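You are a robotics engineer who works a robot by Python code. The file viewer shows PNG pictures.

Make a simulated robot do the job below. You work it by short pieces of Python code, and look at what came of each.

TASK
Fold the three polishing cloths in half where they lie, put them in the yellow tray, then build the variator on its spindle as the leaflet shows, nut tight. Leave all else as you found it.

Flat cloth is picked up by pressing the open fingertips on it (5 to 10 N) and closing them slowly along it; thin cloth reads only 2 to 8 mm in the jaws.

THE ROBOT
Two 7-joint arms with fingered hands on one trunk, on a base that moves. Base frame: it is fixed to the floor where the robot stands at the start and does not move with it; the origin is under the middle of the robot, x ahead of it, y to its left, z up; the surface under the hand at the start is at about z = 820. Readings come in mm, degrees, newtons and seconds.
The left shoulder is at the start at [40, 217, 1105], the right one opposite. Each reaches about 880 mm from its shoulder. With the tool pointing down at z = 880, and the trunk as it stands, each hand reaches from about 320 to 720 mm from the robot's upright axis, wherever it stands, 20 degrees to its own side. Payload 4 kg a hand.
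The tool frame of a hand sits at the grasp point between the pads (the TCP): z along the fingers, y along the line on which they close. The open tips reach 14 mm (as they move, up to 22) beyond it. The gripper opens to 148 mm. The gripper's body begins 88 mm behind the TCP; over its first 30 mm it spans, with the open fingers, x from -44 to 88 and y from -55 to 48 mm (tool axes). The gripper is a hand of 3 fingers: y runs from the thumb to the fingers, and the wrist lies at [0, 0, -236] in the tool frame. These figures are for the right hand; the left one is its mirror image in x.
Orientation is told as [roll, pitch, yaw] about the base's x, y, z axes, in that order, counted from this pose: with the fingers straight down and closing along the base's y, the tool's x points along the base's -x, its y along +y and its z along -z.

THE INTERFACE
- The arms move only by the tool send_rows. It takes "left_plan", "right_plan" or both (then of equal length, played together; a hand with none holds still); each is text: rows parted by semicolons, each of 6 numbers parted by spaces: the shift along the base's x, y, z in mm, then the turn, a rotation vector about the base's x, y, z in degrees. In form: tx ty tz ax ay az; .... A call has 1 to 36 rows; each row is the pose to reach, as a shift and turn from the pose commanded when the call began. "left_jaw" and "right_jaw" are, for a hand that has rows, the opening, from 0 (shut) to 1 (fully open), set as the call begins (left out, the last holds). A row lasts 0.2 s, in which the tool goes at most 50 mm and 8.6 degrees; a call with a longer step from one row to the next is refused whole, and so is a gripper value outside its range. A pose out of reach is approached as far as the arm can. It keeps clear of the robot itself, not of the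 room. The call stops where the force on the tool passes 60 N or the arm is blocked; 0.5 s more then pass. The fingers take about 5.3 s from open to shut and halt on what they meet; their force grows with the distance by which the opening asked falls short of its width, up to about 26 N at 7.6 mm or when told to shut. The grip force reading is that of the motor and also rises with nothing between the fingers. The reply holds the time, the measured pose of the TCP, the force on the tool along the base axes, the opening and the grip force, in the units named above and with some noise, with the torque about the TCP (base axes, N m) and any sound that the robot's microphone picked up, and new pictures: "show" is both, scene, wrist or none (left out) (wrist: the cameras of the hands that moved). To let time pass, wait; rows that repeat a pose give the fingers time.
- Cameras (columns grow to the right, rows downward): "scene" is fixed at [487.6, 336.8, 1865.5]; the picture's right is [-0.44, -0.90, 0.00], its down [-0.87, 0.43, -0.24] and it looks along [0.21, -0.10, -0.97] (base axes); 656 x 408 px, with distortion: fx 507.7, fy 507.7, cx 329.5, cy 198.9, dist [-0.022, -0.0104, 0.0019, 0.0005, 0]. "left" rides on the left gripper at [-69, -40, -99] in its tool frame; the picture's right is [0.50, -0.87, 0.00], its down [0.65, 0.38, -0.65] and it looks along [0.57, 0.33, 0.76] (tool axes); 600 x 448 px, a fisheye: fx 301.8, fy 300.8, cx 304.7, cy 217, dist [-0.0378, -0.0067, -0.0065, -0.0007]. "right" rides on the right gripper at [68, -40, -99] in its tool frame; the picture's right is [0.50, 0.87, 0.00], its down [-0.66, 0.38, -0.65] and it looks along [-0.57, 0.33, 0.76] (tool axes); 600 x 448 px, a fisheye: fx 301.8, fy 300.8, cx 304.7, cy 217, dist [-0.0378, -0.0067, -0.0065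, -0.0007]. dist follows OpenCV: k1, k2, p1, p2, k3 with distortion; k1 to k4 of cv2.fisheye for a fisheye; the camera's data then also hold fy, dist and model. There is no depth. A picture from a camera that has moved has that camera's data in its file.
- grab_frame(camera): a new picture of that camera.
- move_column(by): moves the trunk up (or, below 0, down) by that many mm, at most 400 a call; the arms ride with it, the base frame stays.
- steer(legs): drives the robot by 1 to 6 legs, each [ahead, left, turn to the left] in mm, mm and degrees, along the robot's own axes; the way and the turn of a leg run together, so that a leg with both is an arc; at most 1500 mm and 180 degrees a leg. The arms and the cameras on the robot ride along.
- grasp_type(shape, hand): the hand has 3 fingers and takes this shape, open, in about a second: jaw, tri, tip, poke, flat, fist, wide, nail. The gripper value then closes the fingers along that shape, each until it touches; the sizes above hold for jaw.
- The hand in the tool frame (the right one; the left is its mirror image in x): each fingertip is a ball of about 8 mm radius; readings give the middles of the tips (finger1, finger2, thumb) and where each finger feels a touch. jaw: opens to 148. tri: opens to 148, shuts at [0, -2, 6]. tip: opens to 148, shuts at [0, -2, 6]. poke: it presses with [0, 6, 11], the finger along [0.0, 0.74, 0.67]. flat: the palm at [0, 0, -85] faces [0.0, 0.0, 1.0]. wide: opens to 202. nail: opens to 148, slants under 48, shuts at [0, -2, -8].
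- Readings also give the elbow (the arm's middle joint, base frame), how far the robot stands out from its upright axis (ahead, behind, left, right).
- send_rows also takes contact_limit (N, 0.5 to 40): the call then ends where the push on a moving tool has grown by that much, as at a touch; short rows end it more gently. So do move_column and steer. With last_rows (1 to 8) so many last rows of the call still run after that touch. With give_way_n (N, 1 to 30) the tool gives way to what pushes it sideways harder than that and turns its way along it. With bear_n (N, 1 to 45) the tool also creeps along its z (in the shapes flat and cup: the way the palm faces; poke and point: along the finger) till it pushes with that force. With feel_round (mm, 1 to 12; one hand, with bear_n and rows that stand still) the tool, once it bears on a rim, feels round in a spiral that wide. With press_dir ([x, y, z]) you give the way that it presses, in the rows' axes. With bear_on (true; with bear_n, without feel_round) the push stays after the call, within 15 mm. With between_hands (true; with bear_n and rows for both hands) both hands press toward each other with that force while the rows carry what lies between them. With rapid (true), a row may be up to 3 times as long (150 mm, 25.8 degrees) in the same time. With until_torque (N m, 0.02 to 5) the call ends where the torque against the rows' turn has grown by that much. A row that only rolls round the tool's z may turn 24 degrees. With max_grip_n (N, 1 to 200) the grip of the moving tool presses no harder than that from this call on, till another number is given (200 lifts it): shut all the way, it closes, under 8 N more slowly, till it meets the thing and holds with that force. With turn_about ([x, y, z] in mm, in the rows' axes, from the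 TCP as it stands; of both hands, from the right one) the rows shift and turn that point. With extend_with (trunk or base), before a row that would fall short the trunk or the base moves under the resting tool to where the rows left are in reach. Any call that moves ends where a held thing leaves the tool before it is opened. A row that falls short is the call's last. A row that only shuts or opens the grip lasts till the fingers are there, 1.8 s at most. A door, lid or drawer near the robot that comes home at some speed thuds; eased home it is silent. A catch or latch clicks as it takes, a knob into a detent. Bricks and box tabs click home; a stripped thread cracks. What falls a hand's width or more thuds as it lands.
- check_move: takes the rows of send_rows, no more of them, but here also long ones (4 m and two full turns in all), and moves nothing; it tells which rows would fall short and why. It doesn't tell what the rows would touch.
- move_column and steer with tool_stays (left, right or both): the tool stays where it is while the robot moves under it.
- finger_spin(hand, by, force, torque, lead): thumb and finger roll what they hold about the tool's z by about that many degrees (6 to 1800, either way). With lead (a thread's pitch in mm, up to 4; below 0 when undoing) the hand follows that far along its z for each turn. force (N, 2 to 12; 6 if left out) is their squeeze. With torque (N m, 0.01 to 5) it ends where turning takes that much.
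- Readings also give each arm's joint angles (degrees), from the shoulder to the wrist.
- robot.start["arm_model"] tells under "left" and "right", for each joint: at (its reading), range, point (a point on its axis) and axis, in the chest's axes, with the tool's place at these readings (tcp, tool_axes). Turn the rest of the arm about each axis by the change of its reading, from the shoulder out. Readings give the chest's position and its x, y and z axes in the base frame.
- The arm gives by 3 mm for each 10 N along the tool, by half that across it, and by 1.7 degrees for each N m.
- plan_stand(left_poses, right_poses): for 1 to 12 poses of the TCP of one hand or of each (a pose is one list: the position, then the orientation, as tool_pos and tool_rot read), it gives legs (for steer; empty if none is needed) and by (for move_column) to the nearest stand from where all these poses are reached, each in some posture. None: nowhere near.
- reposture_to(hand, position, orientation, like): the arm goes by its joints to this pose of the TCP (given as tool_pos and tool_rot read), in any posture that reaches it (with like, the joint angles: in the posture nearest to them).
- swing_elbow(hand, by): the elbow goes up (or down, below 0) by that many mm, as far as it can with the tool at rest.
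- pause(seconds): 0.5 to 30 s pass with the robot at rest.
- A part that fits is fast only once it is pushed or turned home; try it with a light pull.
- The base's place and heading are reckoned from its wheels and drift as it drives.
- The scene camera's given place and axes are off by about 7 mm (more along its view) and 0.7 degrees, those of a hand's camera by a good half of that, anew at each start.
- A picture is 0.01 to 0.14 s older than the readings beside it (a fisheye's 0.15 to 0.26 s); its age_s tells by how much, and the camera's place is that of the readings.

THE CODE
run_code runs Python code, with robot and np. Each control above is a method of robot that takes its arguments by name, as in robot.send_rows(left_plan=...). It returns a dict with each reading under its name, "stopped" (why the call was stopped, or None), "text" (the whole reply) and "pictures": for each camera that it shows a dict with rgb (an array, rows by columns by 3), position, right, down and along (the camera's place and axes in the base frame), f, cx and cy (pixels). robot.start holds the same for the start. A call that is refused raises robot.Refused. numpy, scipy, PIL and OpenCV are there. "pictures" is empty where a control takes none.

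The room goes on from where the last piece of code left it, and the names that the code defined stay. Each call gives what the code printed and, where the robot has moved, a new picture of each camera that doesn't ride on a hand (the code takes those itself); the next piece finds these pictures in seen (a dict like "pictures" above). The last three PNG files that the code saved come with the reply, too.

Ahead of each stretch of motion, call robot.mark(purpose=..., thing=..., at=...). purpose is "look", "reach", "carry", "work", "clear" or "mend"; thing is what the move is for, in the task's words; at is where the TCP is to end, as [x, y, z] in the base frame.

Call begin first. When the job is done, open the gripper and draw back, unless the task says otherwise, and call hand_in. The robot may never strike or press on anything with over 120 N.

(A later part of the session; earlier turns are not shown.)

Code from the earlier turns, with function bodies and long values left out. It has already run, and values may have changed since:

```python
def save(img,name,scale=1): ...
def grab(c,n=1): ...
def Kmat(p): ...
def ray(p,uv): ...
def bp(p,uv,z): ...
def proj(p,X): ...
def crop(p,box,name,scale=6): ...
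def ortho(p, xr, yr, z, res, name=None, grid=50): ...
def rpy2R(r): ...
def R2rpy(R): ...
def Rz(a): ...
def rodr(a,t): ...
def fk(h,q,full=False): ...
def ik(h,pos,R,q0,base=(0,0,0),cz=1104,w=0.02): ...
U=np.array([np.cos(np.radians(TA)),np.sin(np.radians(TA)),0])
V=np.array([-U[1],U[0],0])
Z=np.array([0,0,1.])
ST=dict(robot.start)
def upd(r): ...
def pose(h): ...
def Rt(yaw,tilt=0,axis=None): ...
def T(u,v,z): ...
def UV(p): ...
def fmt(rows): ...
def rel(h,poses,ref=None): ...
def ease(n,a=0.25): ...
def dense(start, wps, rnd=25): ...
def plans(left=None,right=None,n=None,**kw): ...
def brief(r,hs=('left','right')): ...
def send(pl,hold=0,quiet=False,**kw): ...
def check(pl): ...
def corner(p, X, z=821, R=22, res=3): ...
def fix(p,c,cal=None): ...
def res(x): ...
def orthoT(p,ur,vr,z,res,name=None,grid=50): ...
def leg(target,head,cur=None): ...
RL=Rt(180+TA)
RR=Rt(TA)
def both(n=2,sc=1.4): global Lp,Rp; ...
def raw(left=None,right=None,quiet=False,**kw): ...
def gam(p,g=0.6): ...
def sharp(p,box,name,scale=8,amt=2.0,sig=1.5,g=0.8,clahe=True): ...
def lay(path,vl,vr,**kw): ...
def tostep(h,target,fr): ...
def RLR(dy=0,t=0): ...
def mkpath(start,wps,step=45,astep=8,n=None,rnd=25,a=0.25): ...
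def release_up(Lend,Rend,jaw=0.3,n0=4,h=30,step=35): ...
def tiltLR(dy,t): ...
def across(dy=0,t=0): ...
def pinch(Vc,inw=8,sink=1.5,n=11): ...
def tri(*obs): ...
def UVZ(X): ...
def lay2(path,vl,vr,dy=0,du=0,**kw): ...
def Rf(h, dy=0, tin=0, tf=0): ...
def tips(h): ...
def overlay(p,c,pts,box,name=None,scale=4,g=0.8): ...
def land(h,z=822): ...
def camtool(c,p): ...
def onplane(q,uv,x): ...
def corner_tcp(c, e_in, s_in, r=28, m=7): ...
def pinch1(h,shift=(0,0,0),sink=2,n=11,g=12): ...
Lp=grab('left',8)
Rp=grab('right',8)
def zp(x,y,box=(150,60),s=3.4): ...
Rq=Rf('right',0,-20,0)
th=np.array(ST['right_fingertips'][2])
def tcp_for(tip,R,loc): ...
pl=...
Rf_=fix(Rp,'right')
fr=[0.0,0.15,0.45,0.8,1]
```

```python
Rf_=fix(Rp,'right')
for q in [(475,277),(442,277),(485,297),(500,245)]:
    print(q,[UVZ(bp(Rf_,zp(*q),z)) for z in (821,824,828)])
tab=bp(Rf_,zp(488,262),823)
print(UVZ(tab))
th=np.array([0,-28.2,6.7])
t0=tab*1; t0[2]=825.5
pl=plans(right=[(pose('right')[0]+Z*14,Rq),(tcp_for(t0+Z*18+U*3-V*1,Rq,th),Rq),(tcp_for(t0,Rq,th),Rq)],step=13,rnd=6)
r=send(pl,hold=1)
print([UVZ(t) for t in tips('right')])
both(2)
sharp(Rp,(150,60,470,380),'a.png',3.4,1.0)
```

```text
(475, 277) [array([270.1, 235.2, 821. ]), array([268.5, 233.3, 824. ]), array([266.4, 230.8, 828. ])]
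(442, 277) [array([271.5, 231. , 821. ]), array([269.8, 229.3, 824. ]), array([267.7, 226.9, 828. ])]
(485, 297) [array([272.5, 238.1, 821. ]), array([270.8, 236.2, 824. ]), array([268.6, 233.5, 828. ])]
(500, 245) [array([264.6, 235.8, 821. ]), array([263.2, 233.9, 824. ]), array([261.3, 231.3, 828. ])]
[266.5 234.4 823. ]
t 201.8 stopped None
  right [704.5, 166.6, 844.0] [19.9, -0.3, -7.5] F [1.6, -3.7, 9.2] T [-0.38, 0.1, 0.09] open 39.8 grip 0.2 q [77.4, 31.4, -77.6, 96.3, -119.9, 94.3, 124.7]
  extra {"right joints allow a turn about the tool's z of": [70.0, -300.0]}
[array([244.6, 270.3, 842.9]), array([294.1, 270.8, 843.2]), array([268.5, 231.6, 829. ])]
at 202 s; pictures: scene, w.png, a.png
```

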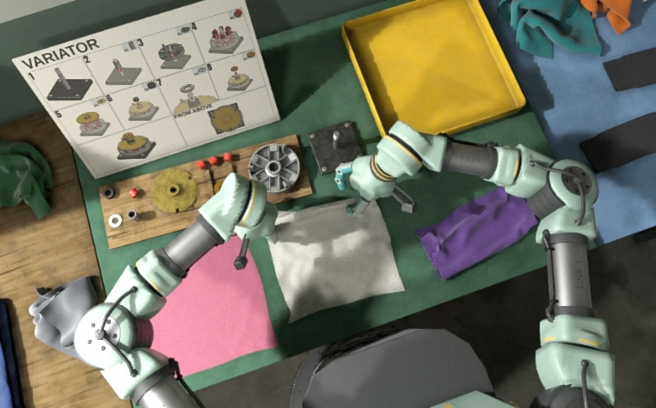

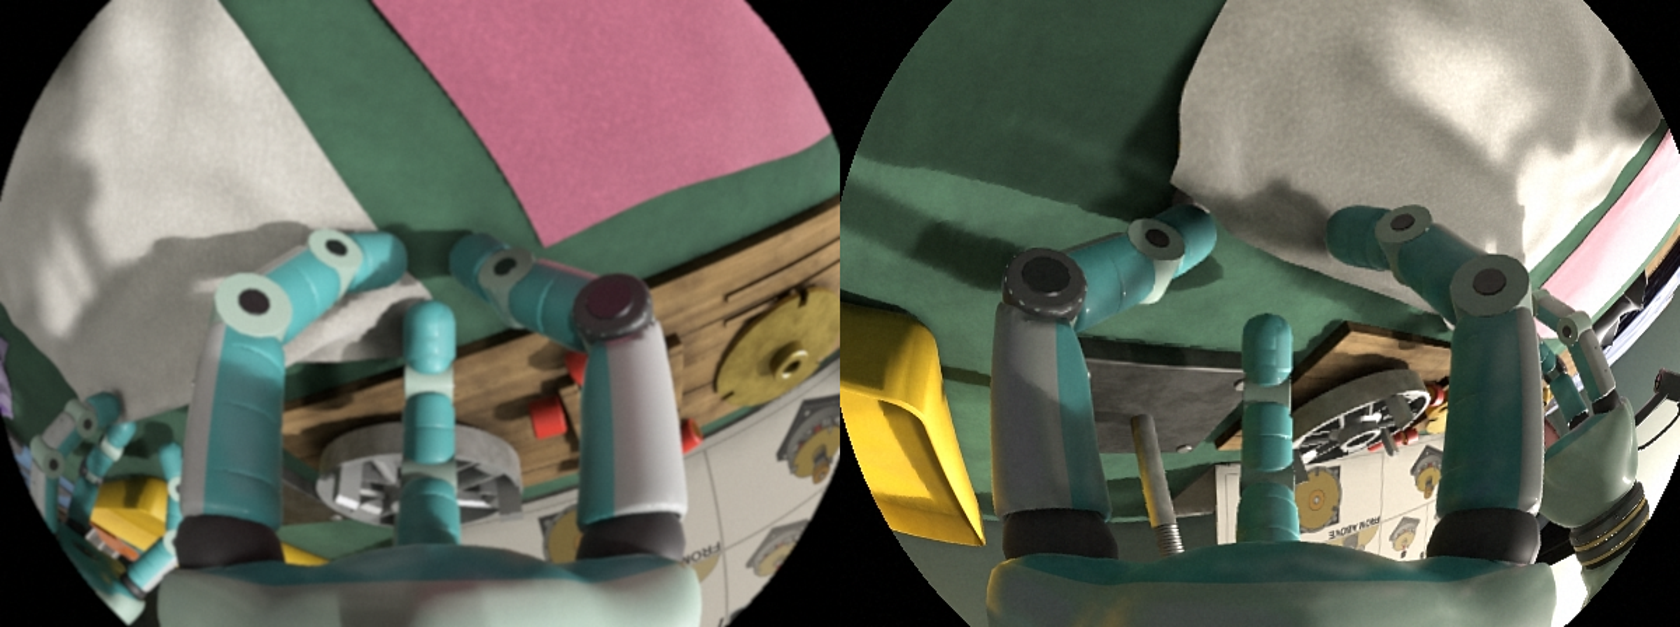

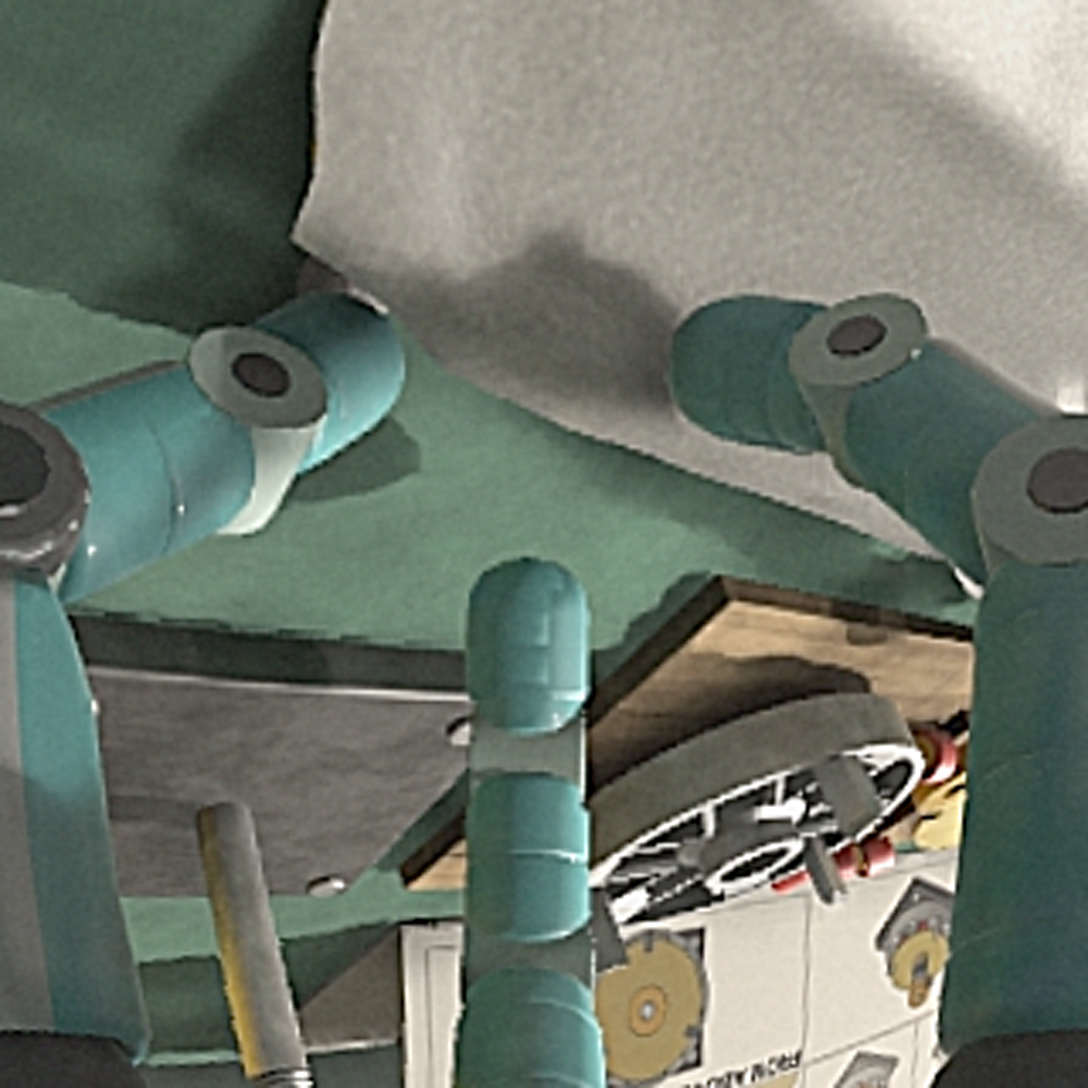

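```python
fr=[0.08,0.25,0.48,0.72,0.92,1]
r=raw(right=[(34*U-26*V)*f for f in fr])
print([UVZ(t) for t in tips('right')])
both(3)
sharp(Rp,(150,60,470,380),'a.png',3.4,1.0)
```

```text
t 203.6 stopped None
  right [732.7, 141.0, 842.7] [20.2, 0.1, -7.4] F [-3.1, 3.5, 7.8] T [-0.07, 0.1, -0.08] open 39.5 grip 0.0 q [78.3, 31.4, -77.9, 87.8, -117.0, 94.4, 116.0]
  extra {'right_touch': [None, None, [-0.6, -28.2, 13.6]], "right joints allow a turn about the tool's z of": [80.0, -290.0]}
[array([275.8, 248.5, 841.8]), array([325.3, 249. , 841.8]), array([299.5, 210.3, 829. ])]
at 204 s; pictures: scene, w.png, a.png
```

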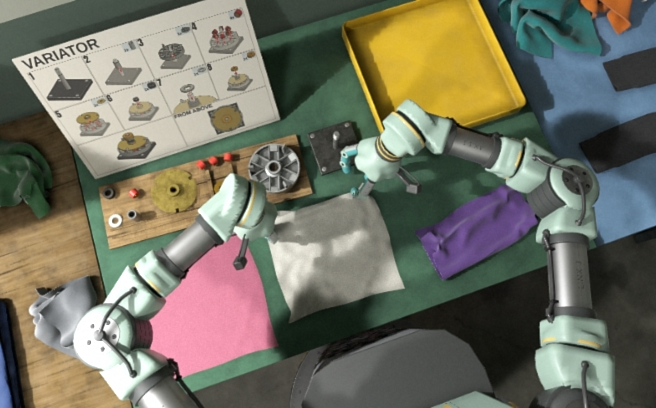

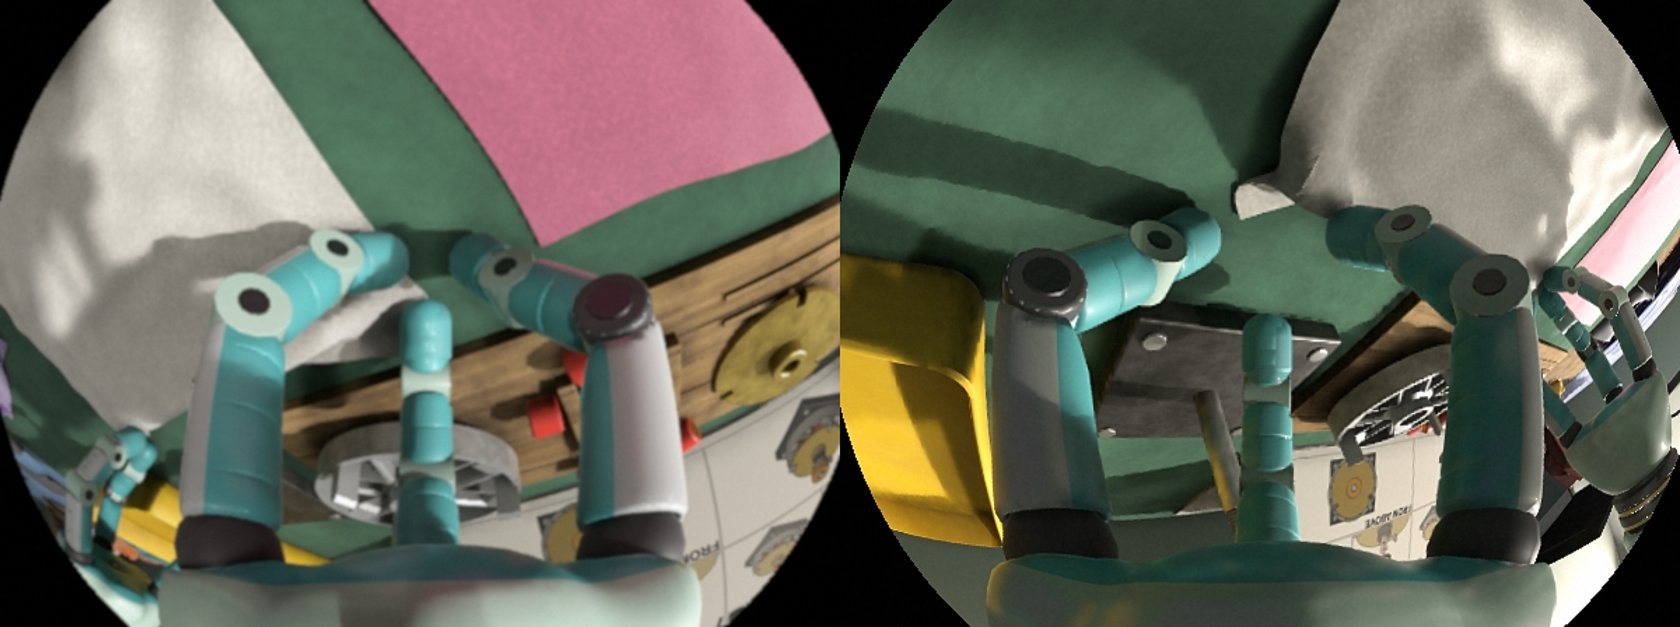

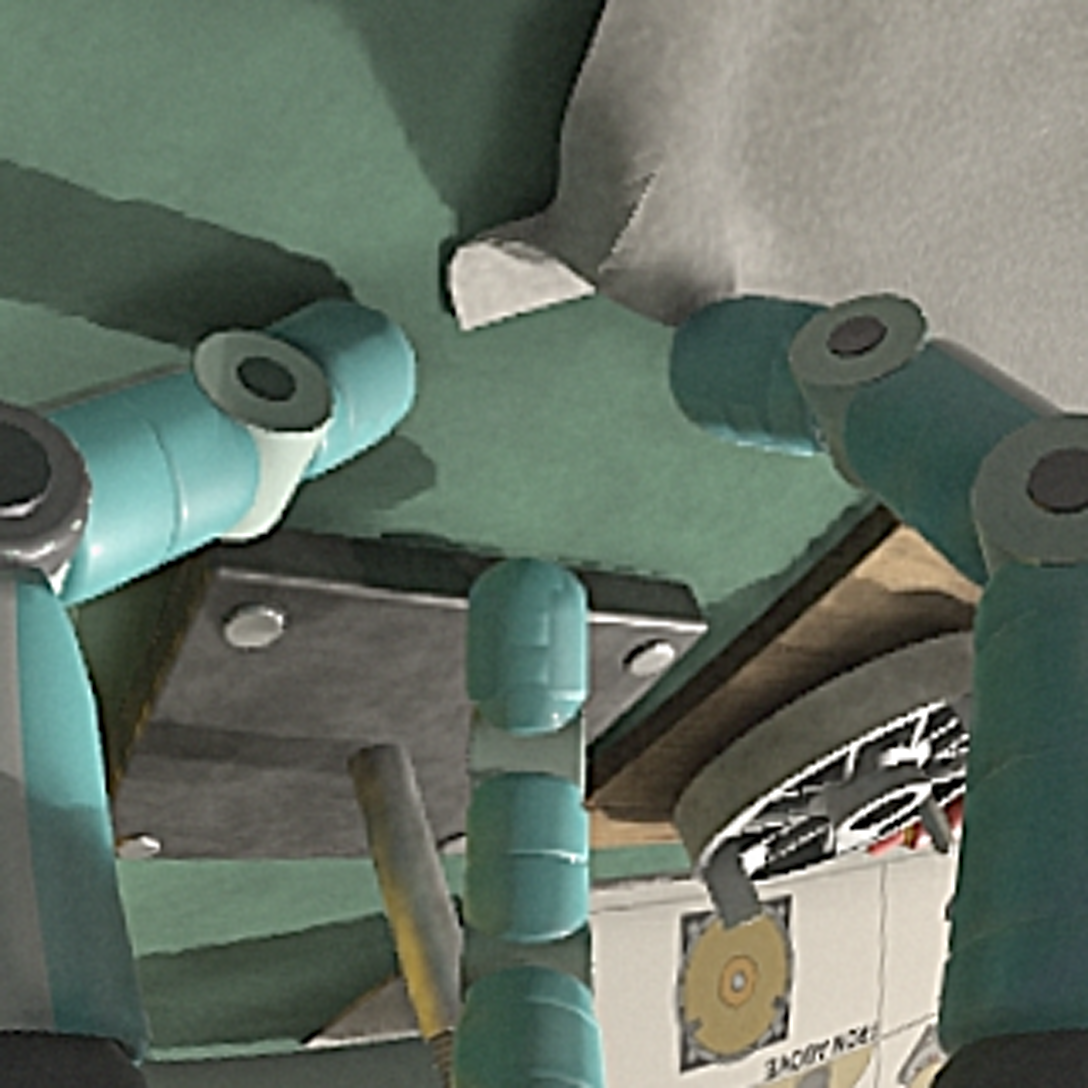

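```python
robot.mark(purpose='reach',thing='white polishing cloth',at=list(map(float,T(250,253,836))))
pL,RL_=pose('left'); pR,RR_=pose('right')
pl=plans(left=[(pL+Z*30,RL),(T(252,422,872),RL)],right=[(pR+Z*25-U*5,Rq),(T(250,253,872),RR)],step=25,astep=7)
r=send(pl,left_jaw=0.27)
both(3)
Lf=fix(Lp,'left');Rf_=fix(Rp,'right')
a=overlay(Lp,'left',land('left'),(130,60,470,360),None,2.4); b=overlay(Rp,'right',land('right'),(130,60,470,360),None,2.4)
save(np.hstack([a,b]),'a.png')
orthoT(Lf,(160,330),(330,520),824,3.5,'b.png',20)
```

```text
t 205.3 stopped None
  left [707.9, 335.5, 869.4] [-0.2, -0.5, 172.8] F [5.0, 2.3, 2.2] T [-0.51, 0.82, -0.02] open 39.9 grip 0.1 q [89.6, 26.5, -88.9, 98.1, -126.3, 111.3, 125.5]
  right [687.4, 164.4, 868.8] [-0.3, -0.2, -7.4] F [0.2, -0.2, 0.2] T [0.04, 0.03, -0.01] open 40.0 grip 0.1 q [90.1, 22.8, -89.7, 96.6, -126.0, 110.1, 128.3]
  extra {"left joints allow a turn about the tool's z of": [300.0, -70.0], "right joints allow a turn about the tool's z of": [70.0, -310.0]}
at 205 s; pictures: scene, w.png, a.png, b.png
```

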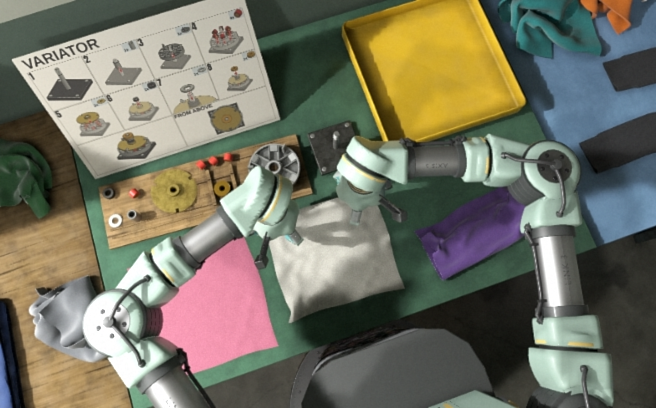

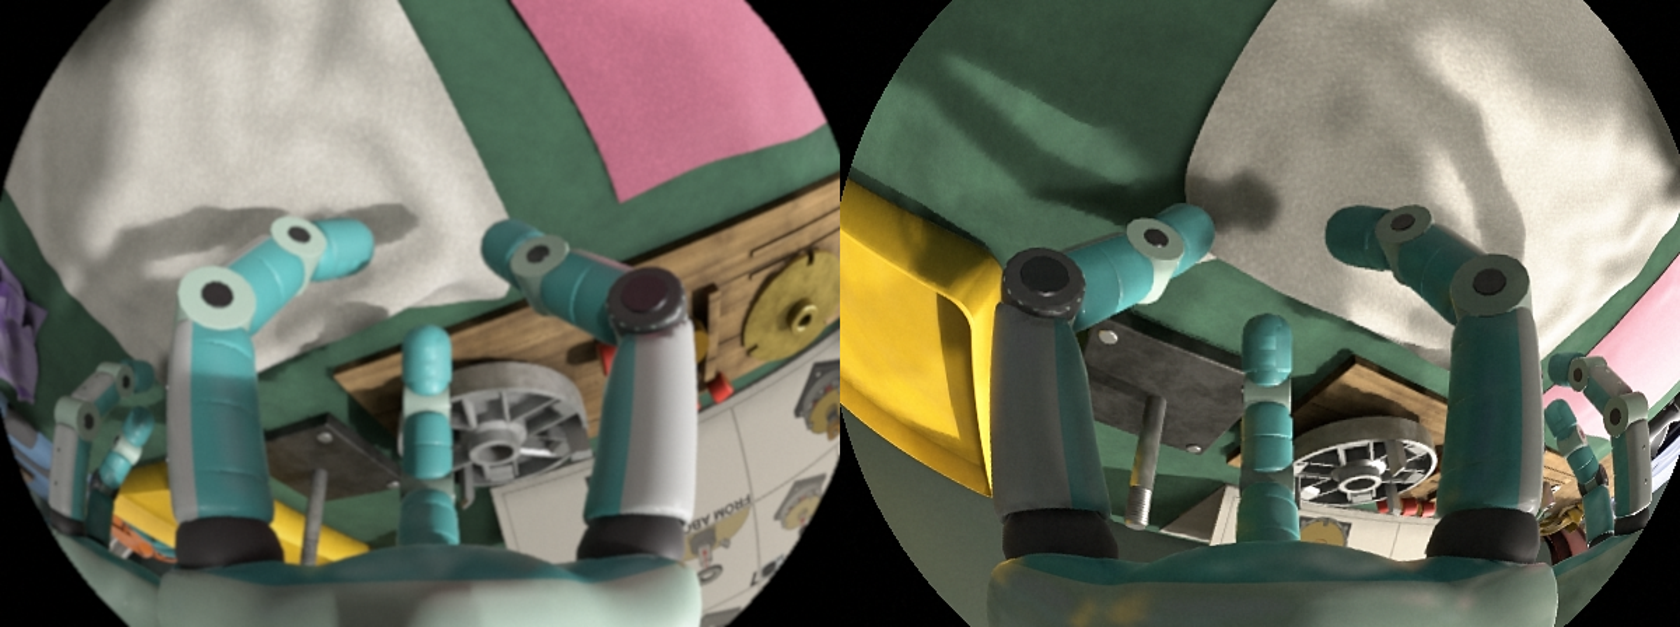

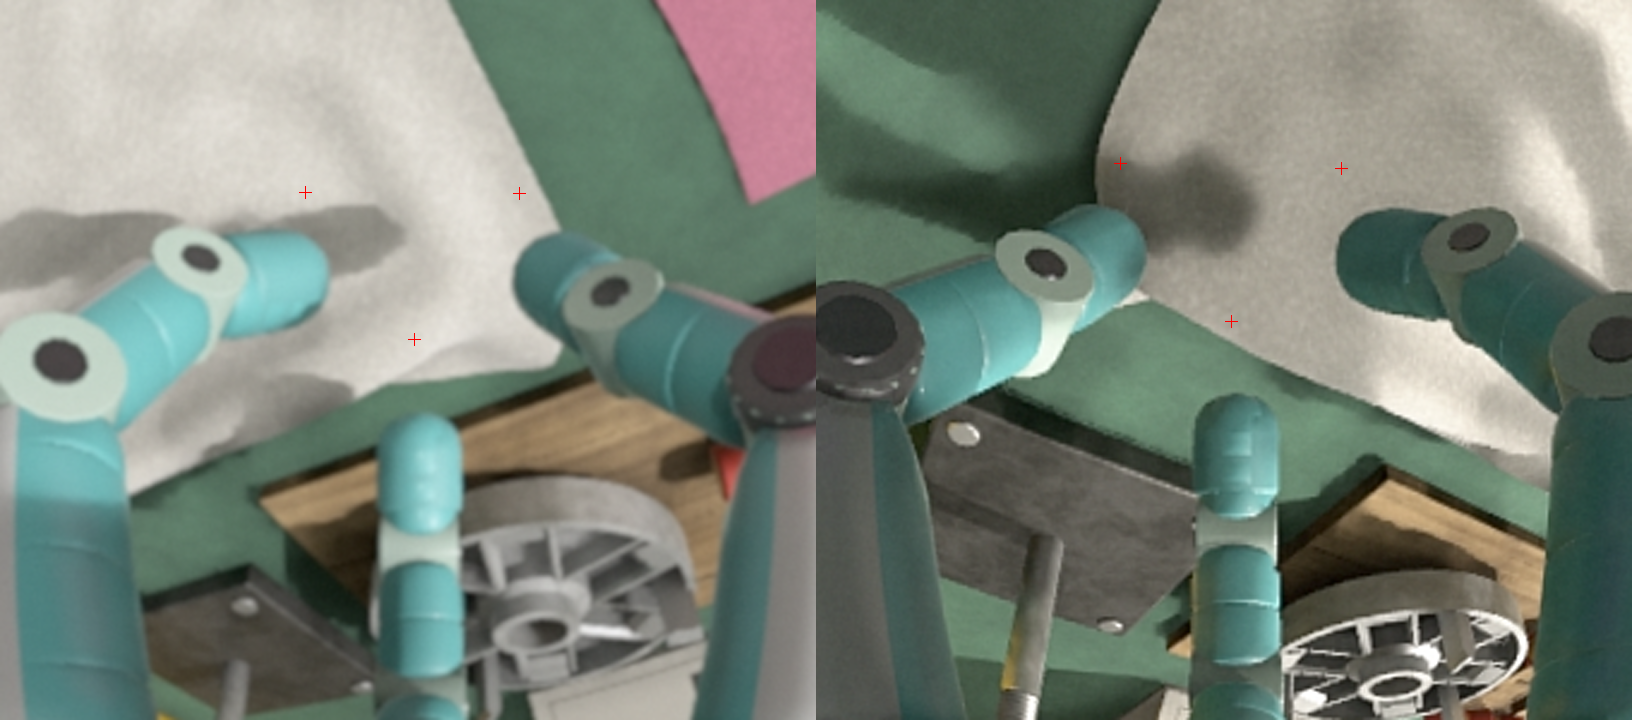

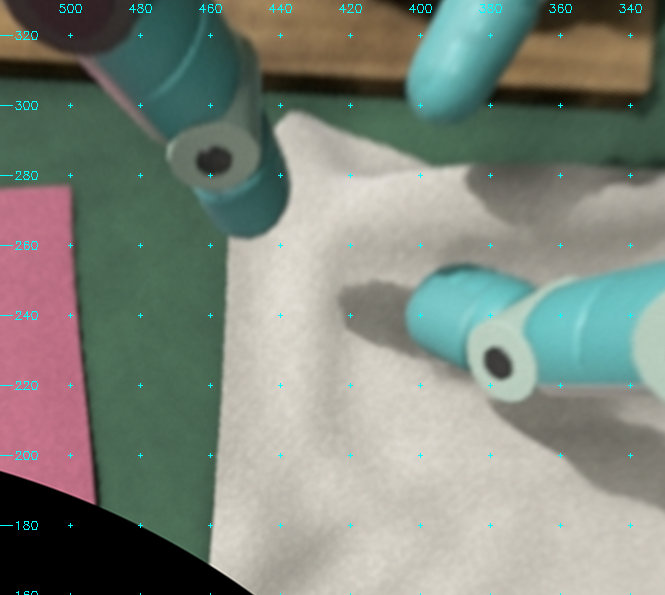

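```python
pl=plans(left=[(T(250,419,850),RL),(T(250,419,831),RL)],right=[(T(247,255,850),RR),(T(247,255,831),RR)],step=14)
r=send(pl,hold=1)
robot.mark(purpose='work',thing='white polishing cloth',at=list(map(float,T(247,255,834))))
r=pinch1('right')
both(2)
```

```text
t 206.9 stopped None
  left [706.8, 331.8, 835.2] [-0.1, 0.0, 172.9] F [4.0, 3.2, 12.3] T [-0.46, 0.74, 0.01] open 40.3 grip 0.0 q [85.7, 26.0, -89.7, 97.8, -128.9, 108.2, 127.4]
  right [683.7, 170.5, 835.5] [0.1, -0.1, -7.4] F [0.7, -0.8, 9.4] T [0.14, -0.1, -0.02] open 41.2 grip 0.1 q [86.2, 22.3, -90.4, 96.6, -128.2, 107.3, 130.3]
  extra {"left joints allow a turn about the tool's z of": [310.0, -70.0], "right joints allow a turn about the tool's z of": [60.0, -310.0]}
t 209.8 stopped None
  right [684.4, 171.4, 832.3] [0.2, -0.1, -7.3] F [2.7, -0.2, 7.8] T [0.14, -0.11, -0.01] open 17.6 grip 11.5 q [85.9, 22.2, -90.4, 96.5, -128.3, 107.0, 130.3]
  extra {'left_mean force': [3.19, 2.66, 13.1], 'right_mean force': [3.41, 1.27, 6.73], "right joints allow a turn about the tool's z of": [60.0, -310.0]}
[[6.3, 3.4, 1.1], [-11.6, 7.1, 1.8], [-0.4, -8.1, 1.2]]
at 210 s; pictures: scene, w.png
```

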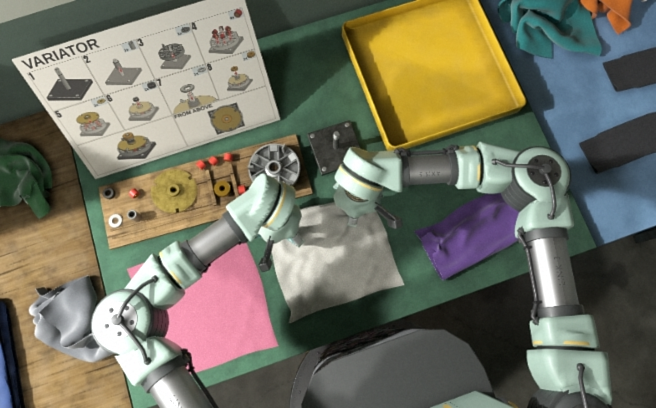

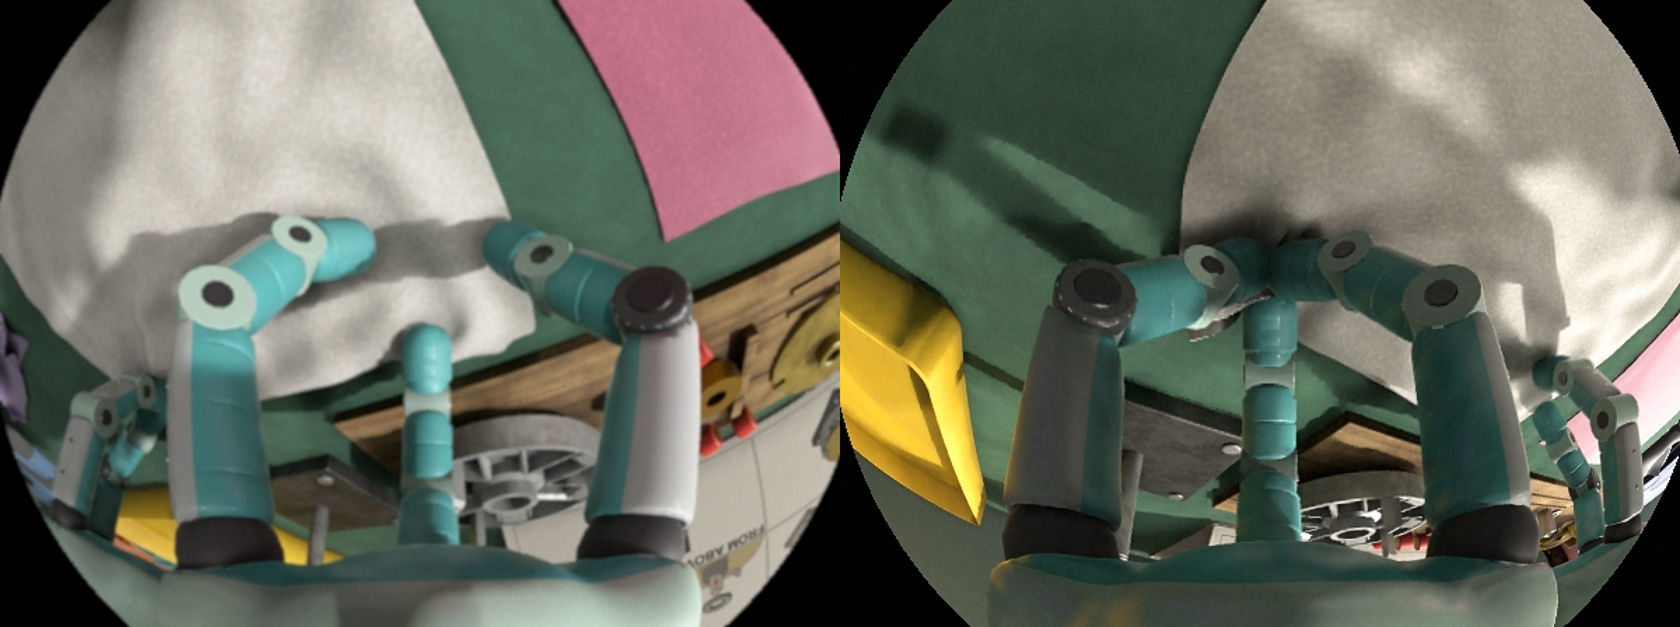

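```python
r=pinch1('left',shift=-11*V)
r=raw(left=[Z*z for z in (3,9,18,28,38)],right=[Z*z for z in (3,9,18,28,38)])
print(ST['left_fingertips'],ST['right_fingertips'],UVZ(pose('left')[0]),UVZ(pose('right')[0]))
both(2)
```

```text
t 212.7 stopped None
  left [706.3, 323.3, 832.7] [-0.2, 0.1, 173.0] F [5.0, 8.0, 11.2] T [-0.46, 0.76, 0.0] open 17.4 grip 12.0 q [85.5, 24.6, -89.7, 97.2, -129.2, 108.2, 128.2]
  extra {'left_mean force': [4.93, 7.85, 11.15], 'right_mean force': [3.22, 0.49, 6.86], "left joints allow a turn about the tool's z of": [310.0, -70.0]}
[[-5.6, 3.4, 1.4], [5.2, 2.8, 1.2], [0.1, -12.9, 2.9]]
t 214.3 stopped None
  left [705.6, 321.5, 866.4] [0.0, -0.2, 172.8] F [4.1, 2.5, 1.8] T [-0.55, 0.66, -0.02] open 16.2 grip 12.3 q [89.1, 24.7, -88.6, 97.7, -126.9, 111.0, 127.0]
  right [683.1, 170.4, 867.0] [0.0, 0.2, -7.3] F [0.0, -0.5, -0.3] T [0.1, -0.02, 0.01] open 10.4 grip 12.0 q [89.7, 22.4, -89.4, 97.1, -125.9, 110.2, 129.2]
  extra {"left joints allow a turn about the tool's z of": [300.0, -70.0], "right joints allow a turn about the tool's z of": [70.0, -310.0]}
[[-5.6, 3.4, 1.4], [5.2, 4.0, 1.4], [-0.4, -12.5, 3.1]] [[6.9, 2.1, 2.3], [-10.7, 4.8, 2.5], [-0.5, -6.8, 4.2]] [250.  408.6 866.4] [246.9 255.8 867. ]
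at 214 s; pictures: scene, w.png
```

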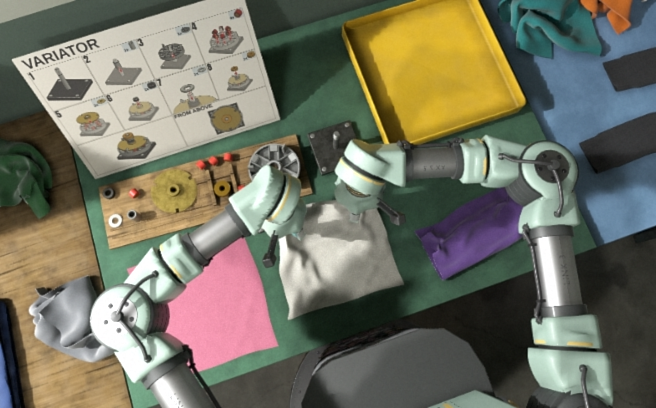

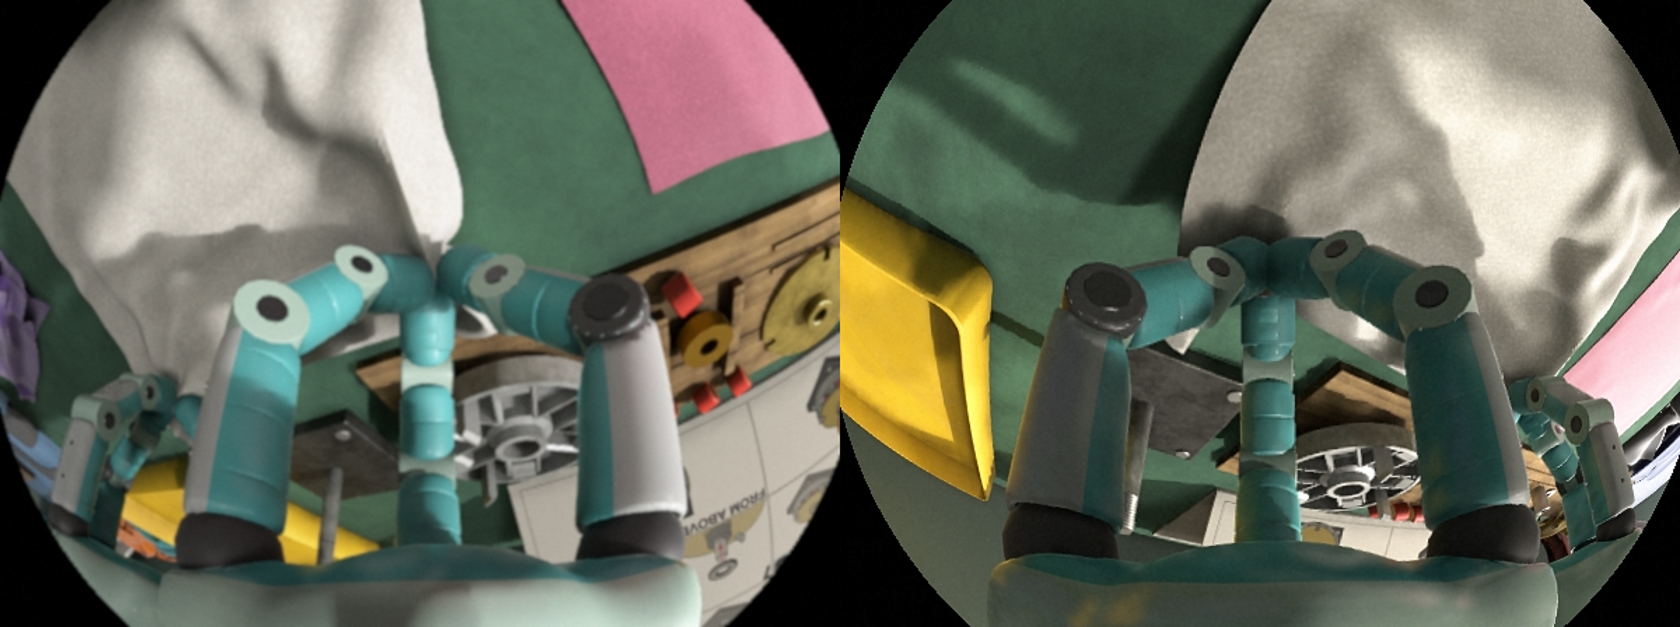

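```python
robot.mark(purpose='work',thing='white polishing cloth',at=list(map(float,T(262,252,1075))))
vl,vr=411,253
pl=lay([(240,930),(245,1010),(268,1075)],vl,vr,step=35)
r=send(pl,hold=1)
both(2)
```

```text
t 216.6 stopped None
  left [723.6, 321.0, 1075.1] [0.0, -0.2, 172.8] F [4.0, 2.5, 1.4] T [-0.54, 0.65, -0.02] open 16.2 grip 12.2 q [113.4, 20.1, -89.2, 80.8, -115.0, 127.7, 107.6]
  right [703.8, 164.5, 1074.8] [-0.1, -0.1, -7.3] F [-0.2, -0.7, -0.3] T [0.14, -0.03, 0.02] open 9.8 grip 11.6 q [113.7, 18.0, -89.6, 79.8, -114.0, 126.4, 109.2]
  extra {"left joints allow a turn about the tool's z of": [280.0, -90.0], "right joints allow a turn about the tool's z of": [90.0, -280.0]}
at 217 s; pictures: scene, w.png
```

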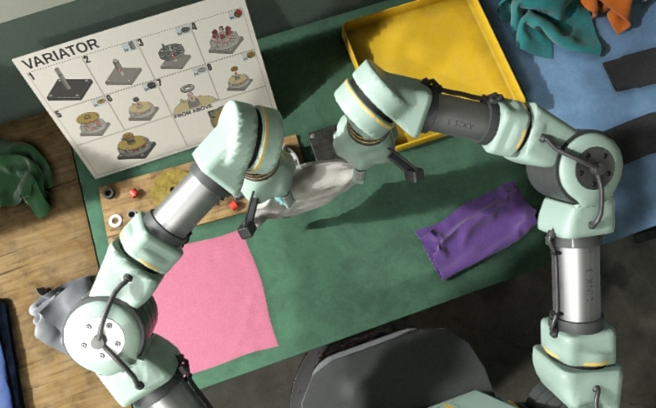

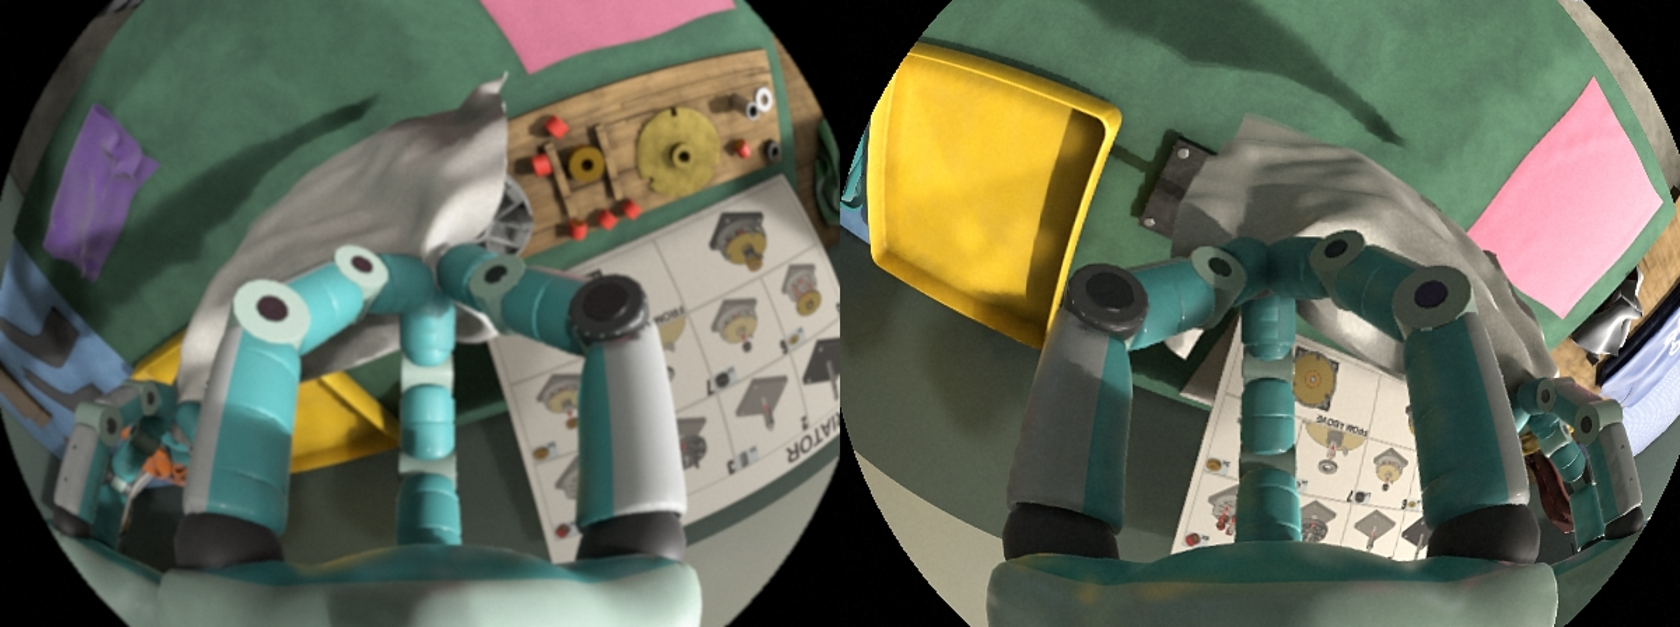

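```python
S=fix(grab('scene',6),'scene'); both(4)
sharp(S,(235,150,375,240),'a.png',9,1.2)
sharp(Lp,(230,30,400,200),'b.png',6,1.2)
sharp(Rp,(230,60,560,290),'o.png',4,1.2)
```

```text
at 219 s; pictures: a.png, b.png, o.png
```

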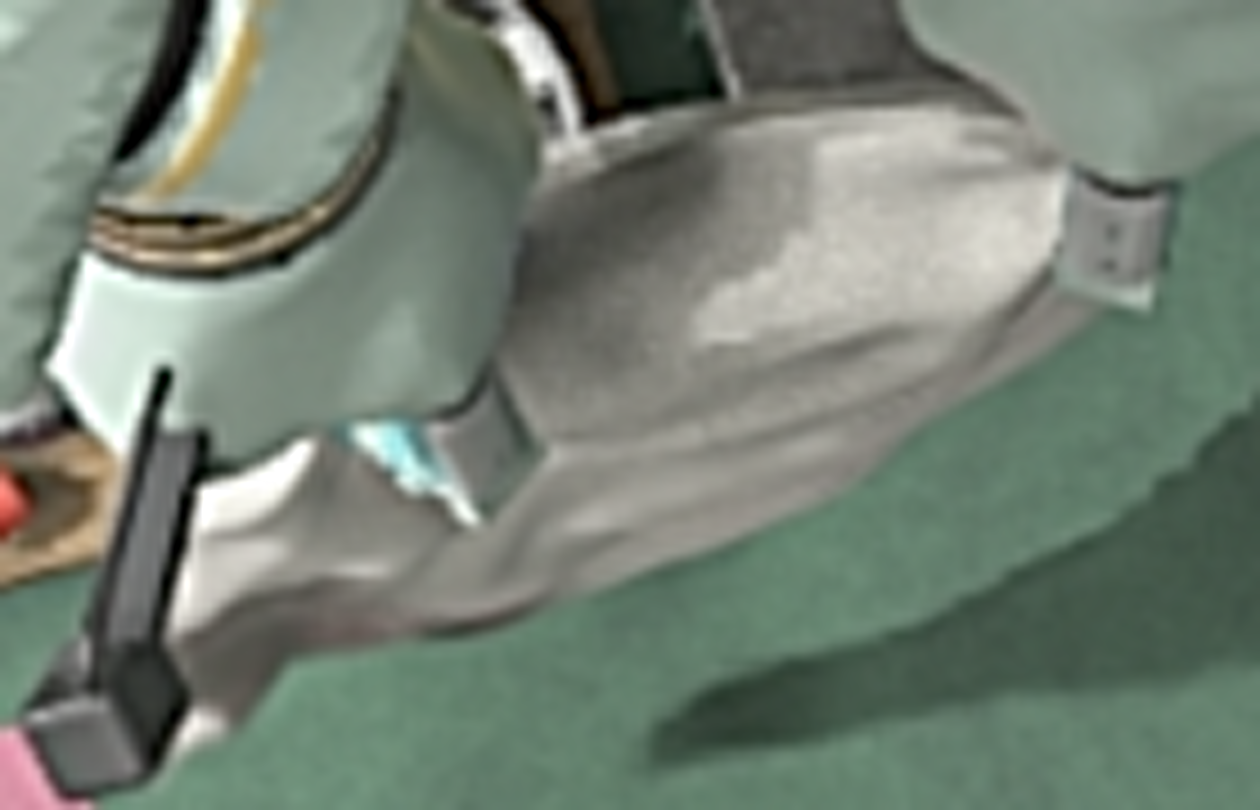

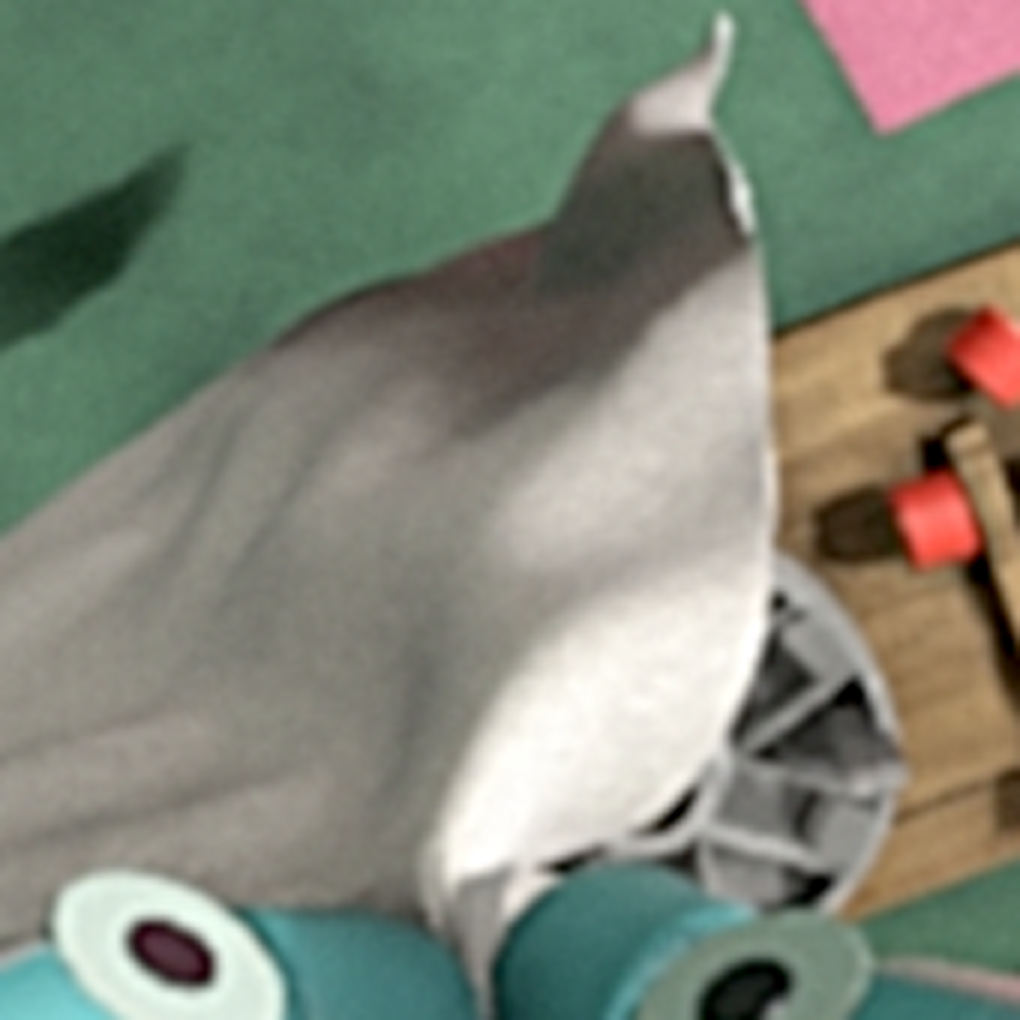

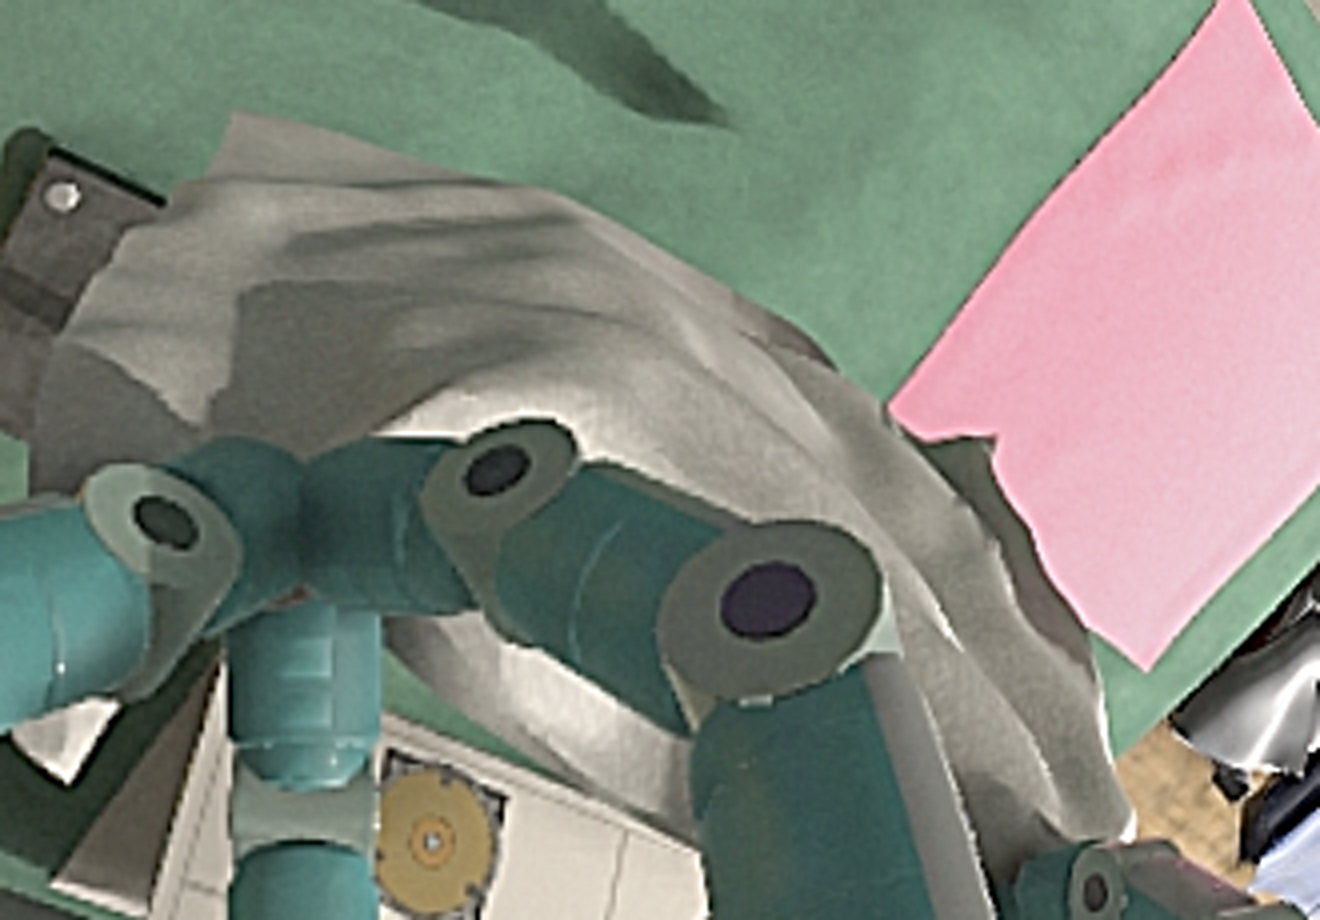

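```python
Lf=fix(Lp,'left');Rf_=fix(Rp,'right')
X,e=tri((Lf,(230+723/6,30+12/6)),(Rf_,(230+997/4,60+435/4))); print(UVZ(X),e)
X,e=tri((Lf,(230+723/6,30+12/6)),(S,(235+175/9,150+755/9))); print(UVZ(X),e)
print([UVZ(bp(Rf_,(230+235/4,60+113/4),z)) for z in (850,860,870,880)])
pl=lay([(255,1052),(190,1025),(110,975),(62,925)],vl,vr,step=30)
check(pl)
```

```text
[233.  478.3 899.3] [1.2284199370533728, 1.2284199370532698]
[221.9 468.1 985.8] [2.5192714974572636, 2.5192714974573804]
[array([290.4, 246.9, 850. ]), array([287.5, 245.8, 860. ]), array([284.7, 244.8, 870. ]), array([281.9, 243.8, 880. ])]
every row is in reach
left fingertips at the last pose, as now bent (base frame): [[514.0, 345.0, 924.0], [524.0, 343.0, 924.0], [521.0, 360.0, 922.0]]
right fingertips at the last pose, as now bent (base frame): [[493.0, 194.0, 923.0], [510.0, 196.0, 921.0], [498.0, 184.0, 921.0]]
at 219 s; pictures: scene
```

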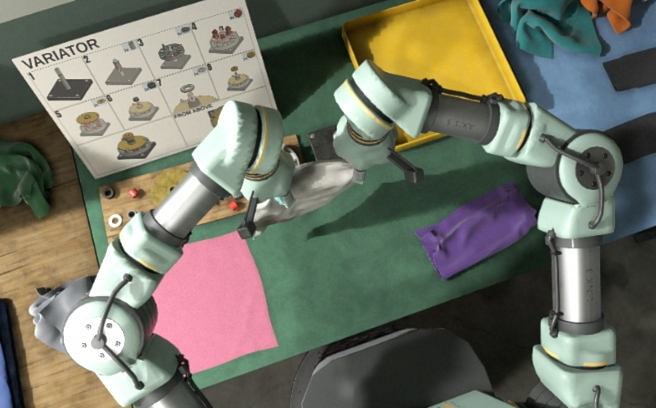

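```python
S=fix(grab('scene',2),'scene'); both(2)
sharp(S,(225,150,385,260),'a.png',8,1.2)
```

```text
at 219 s; pictures: w.png, a.png
```

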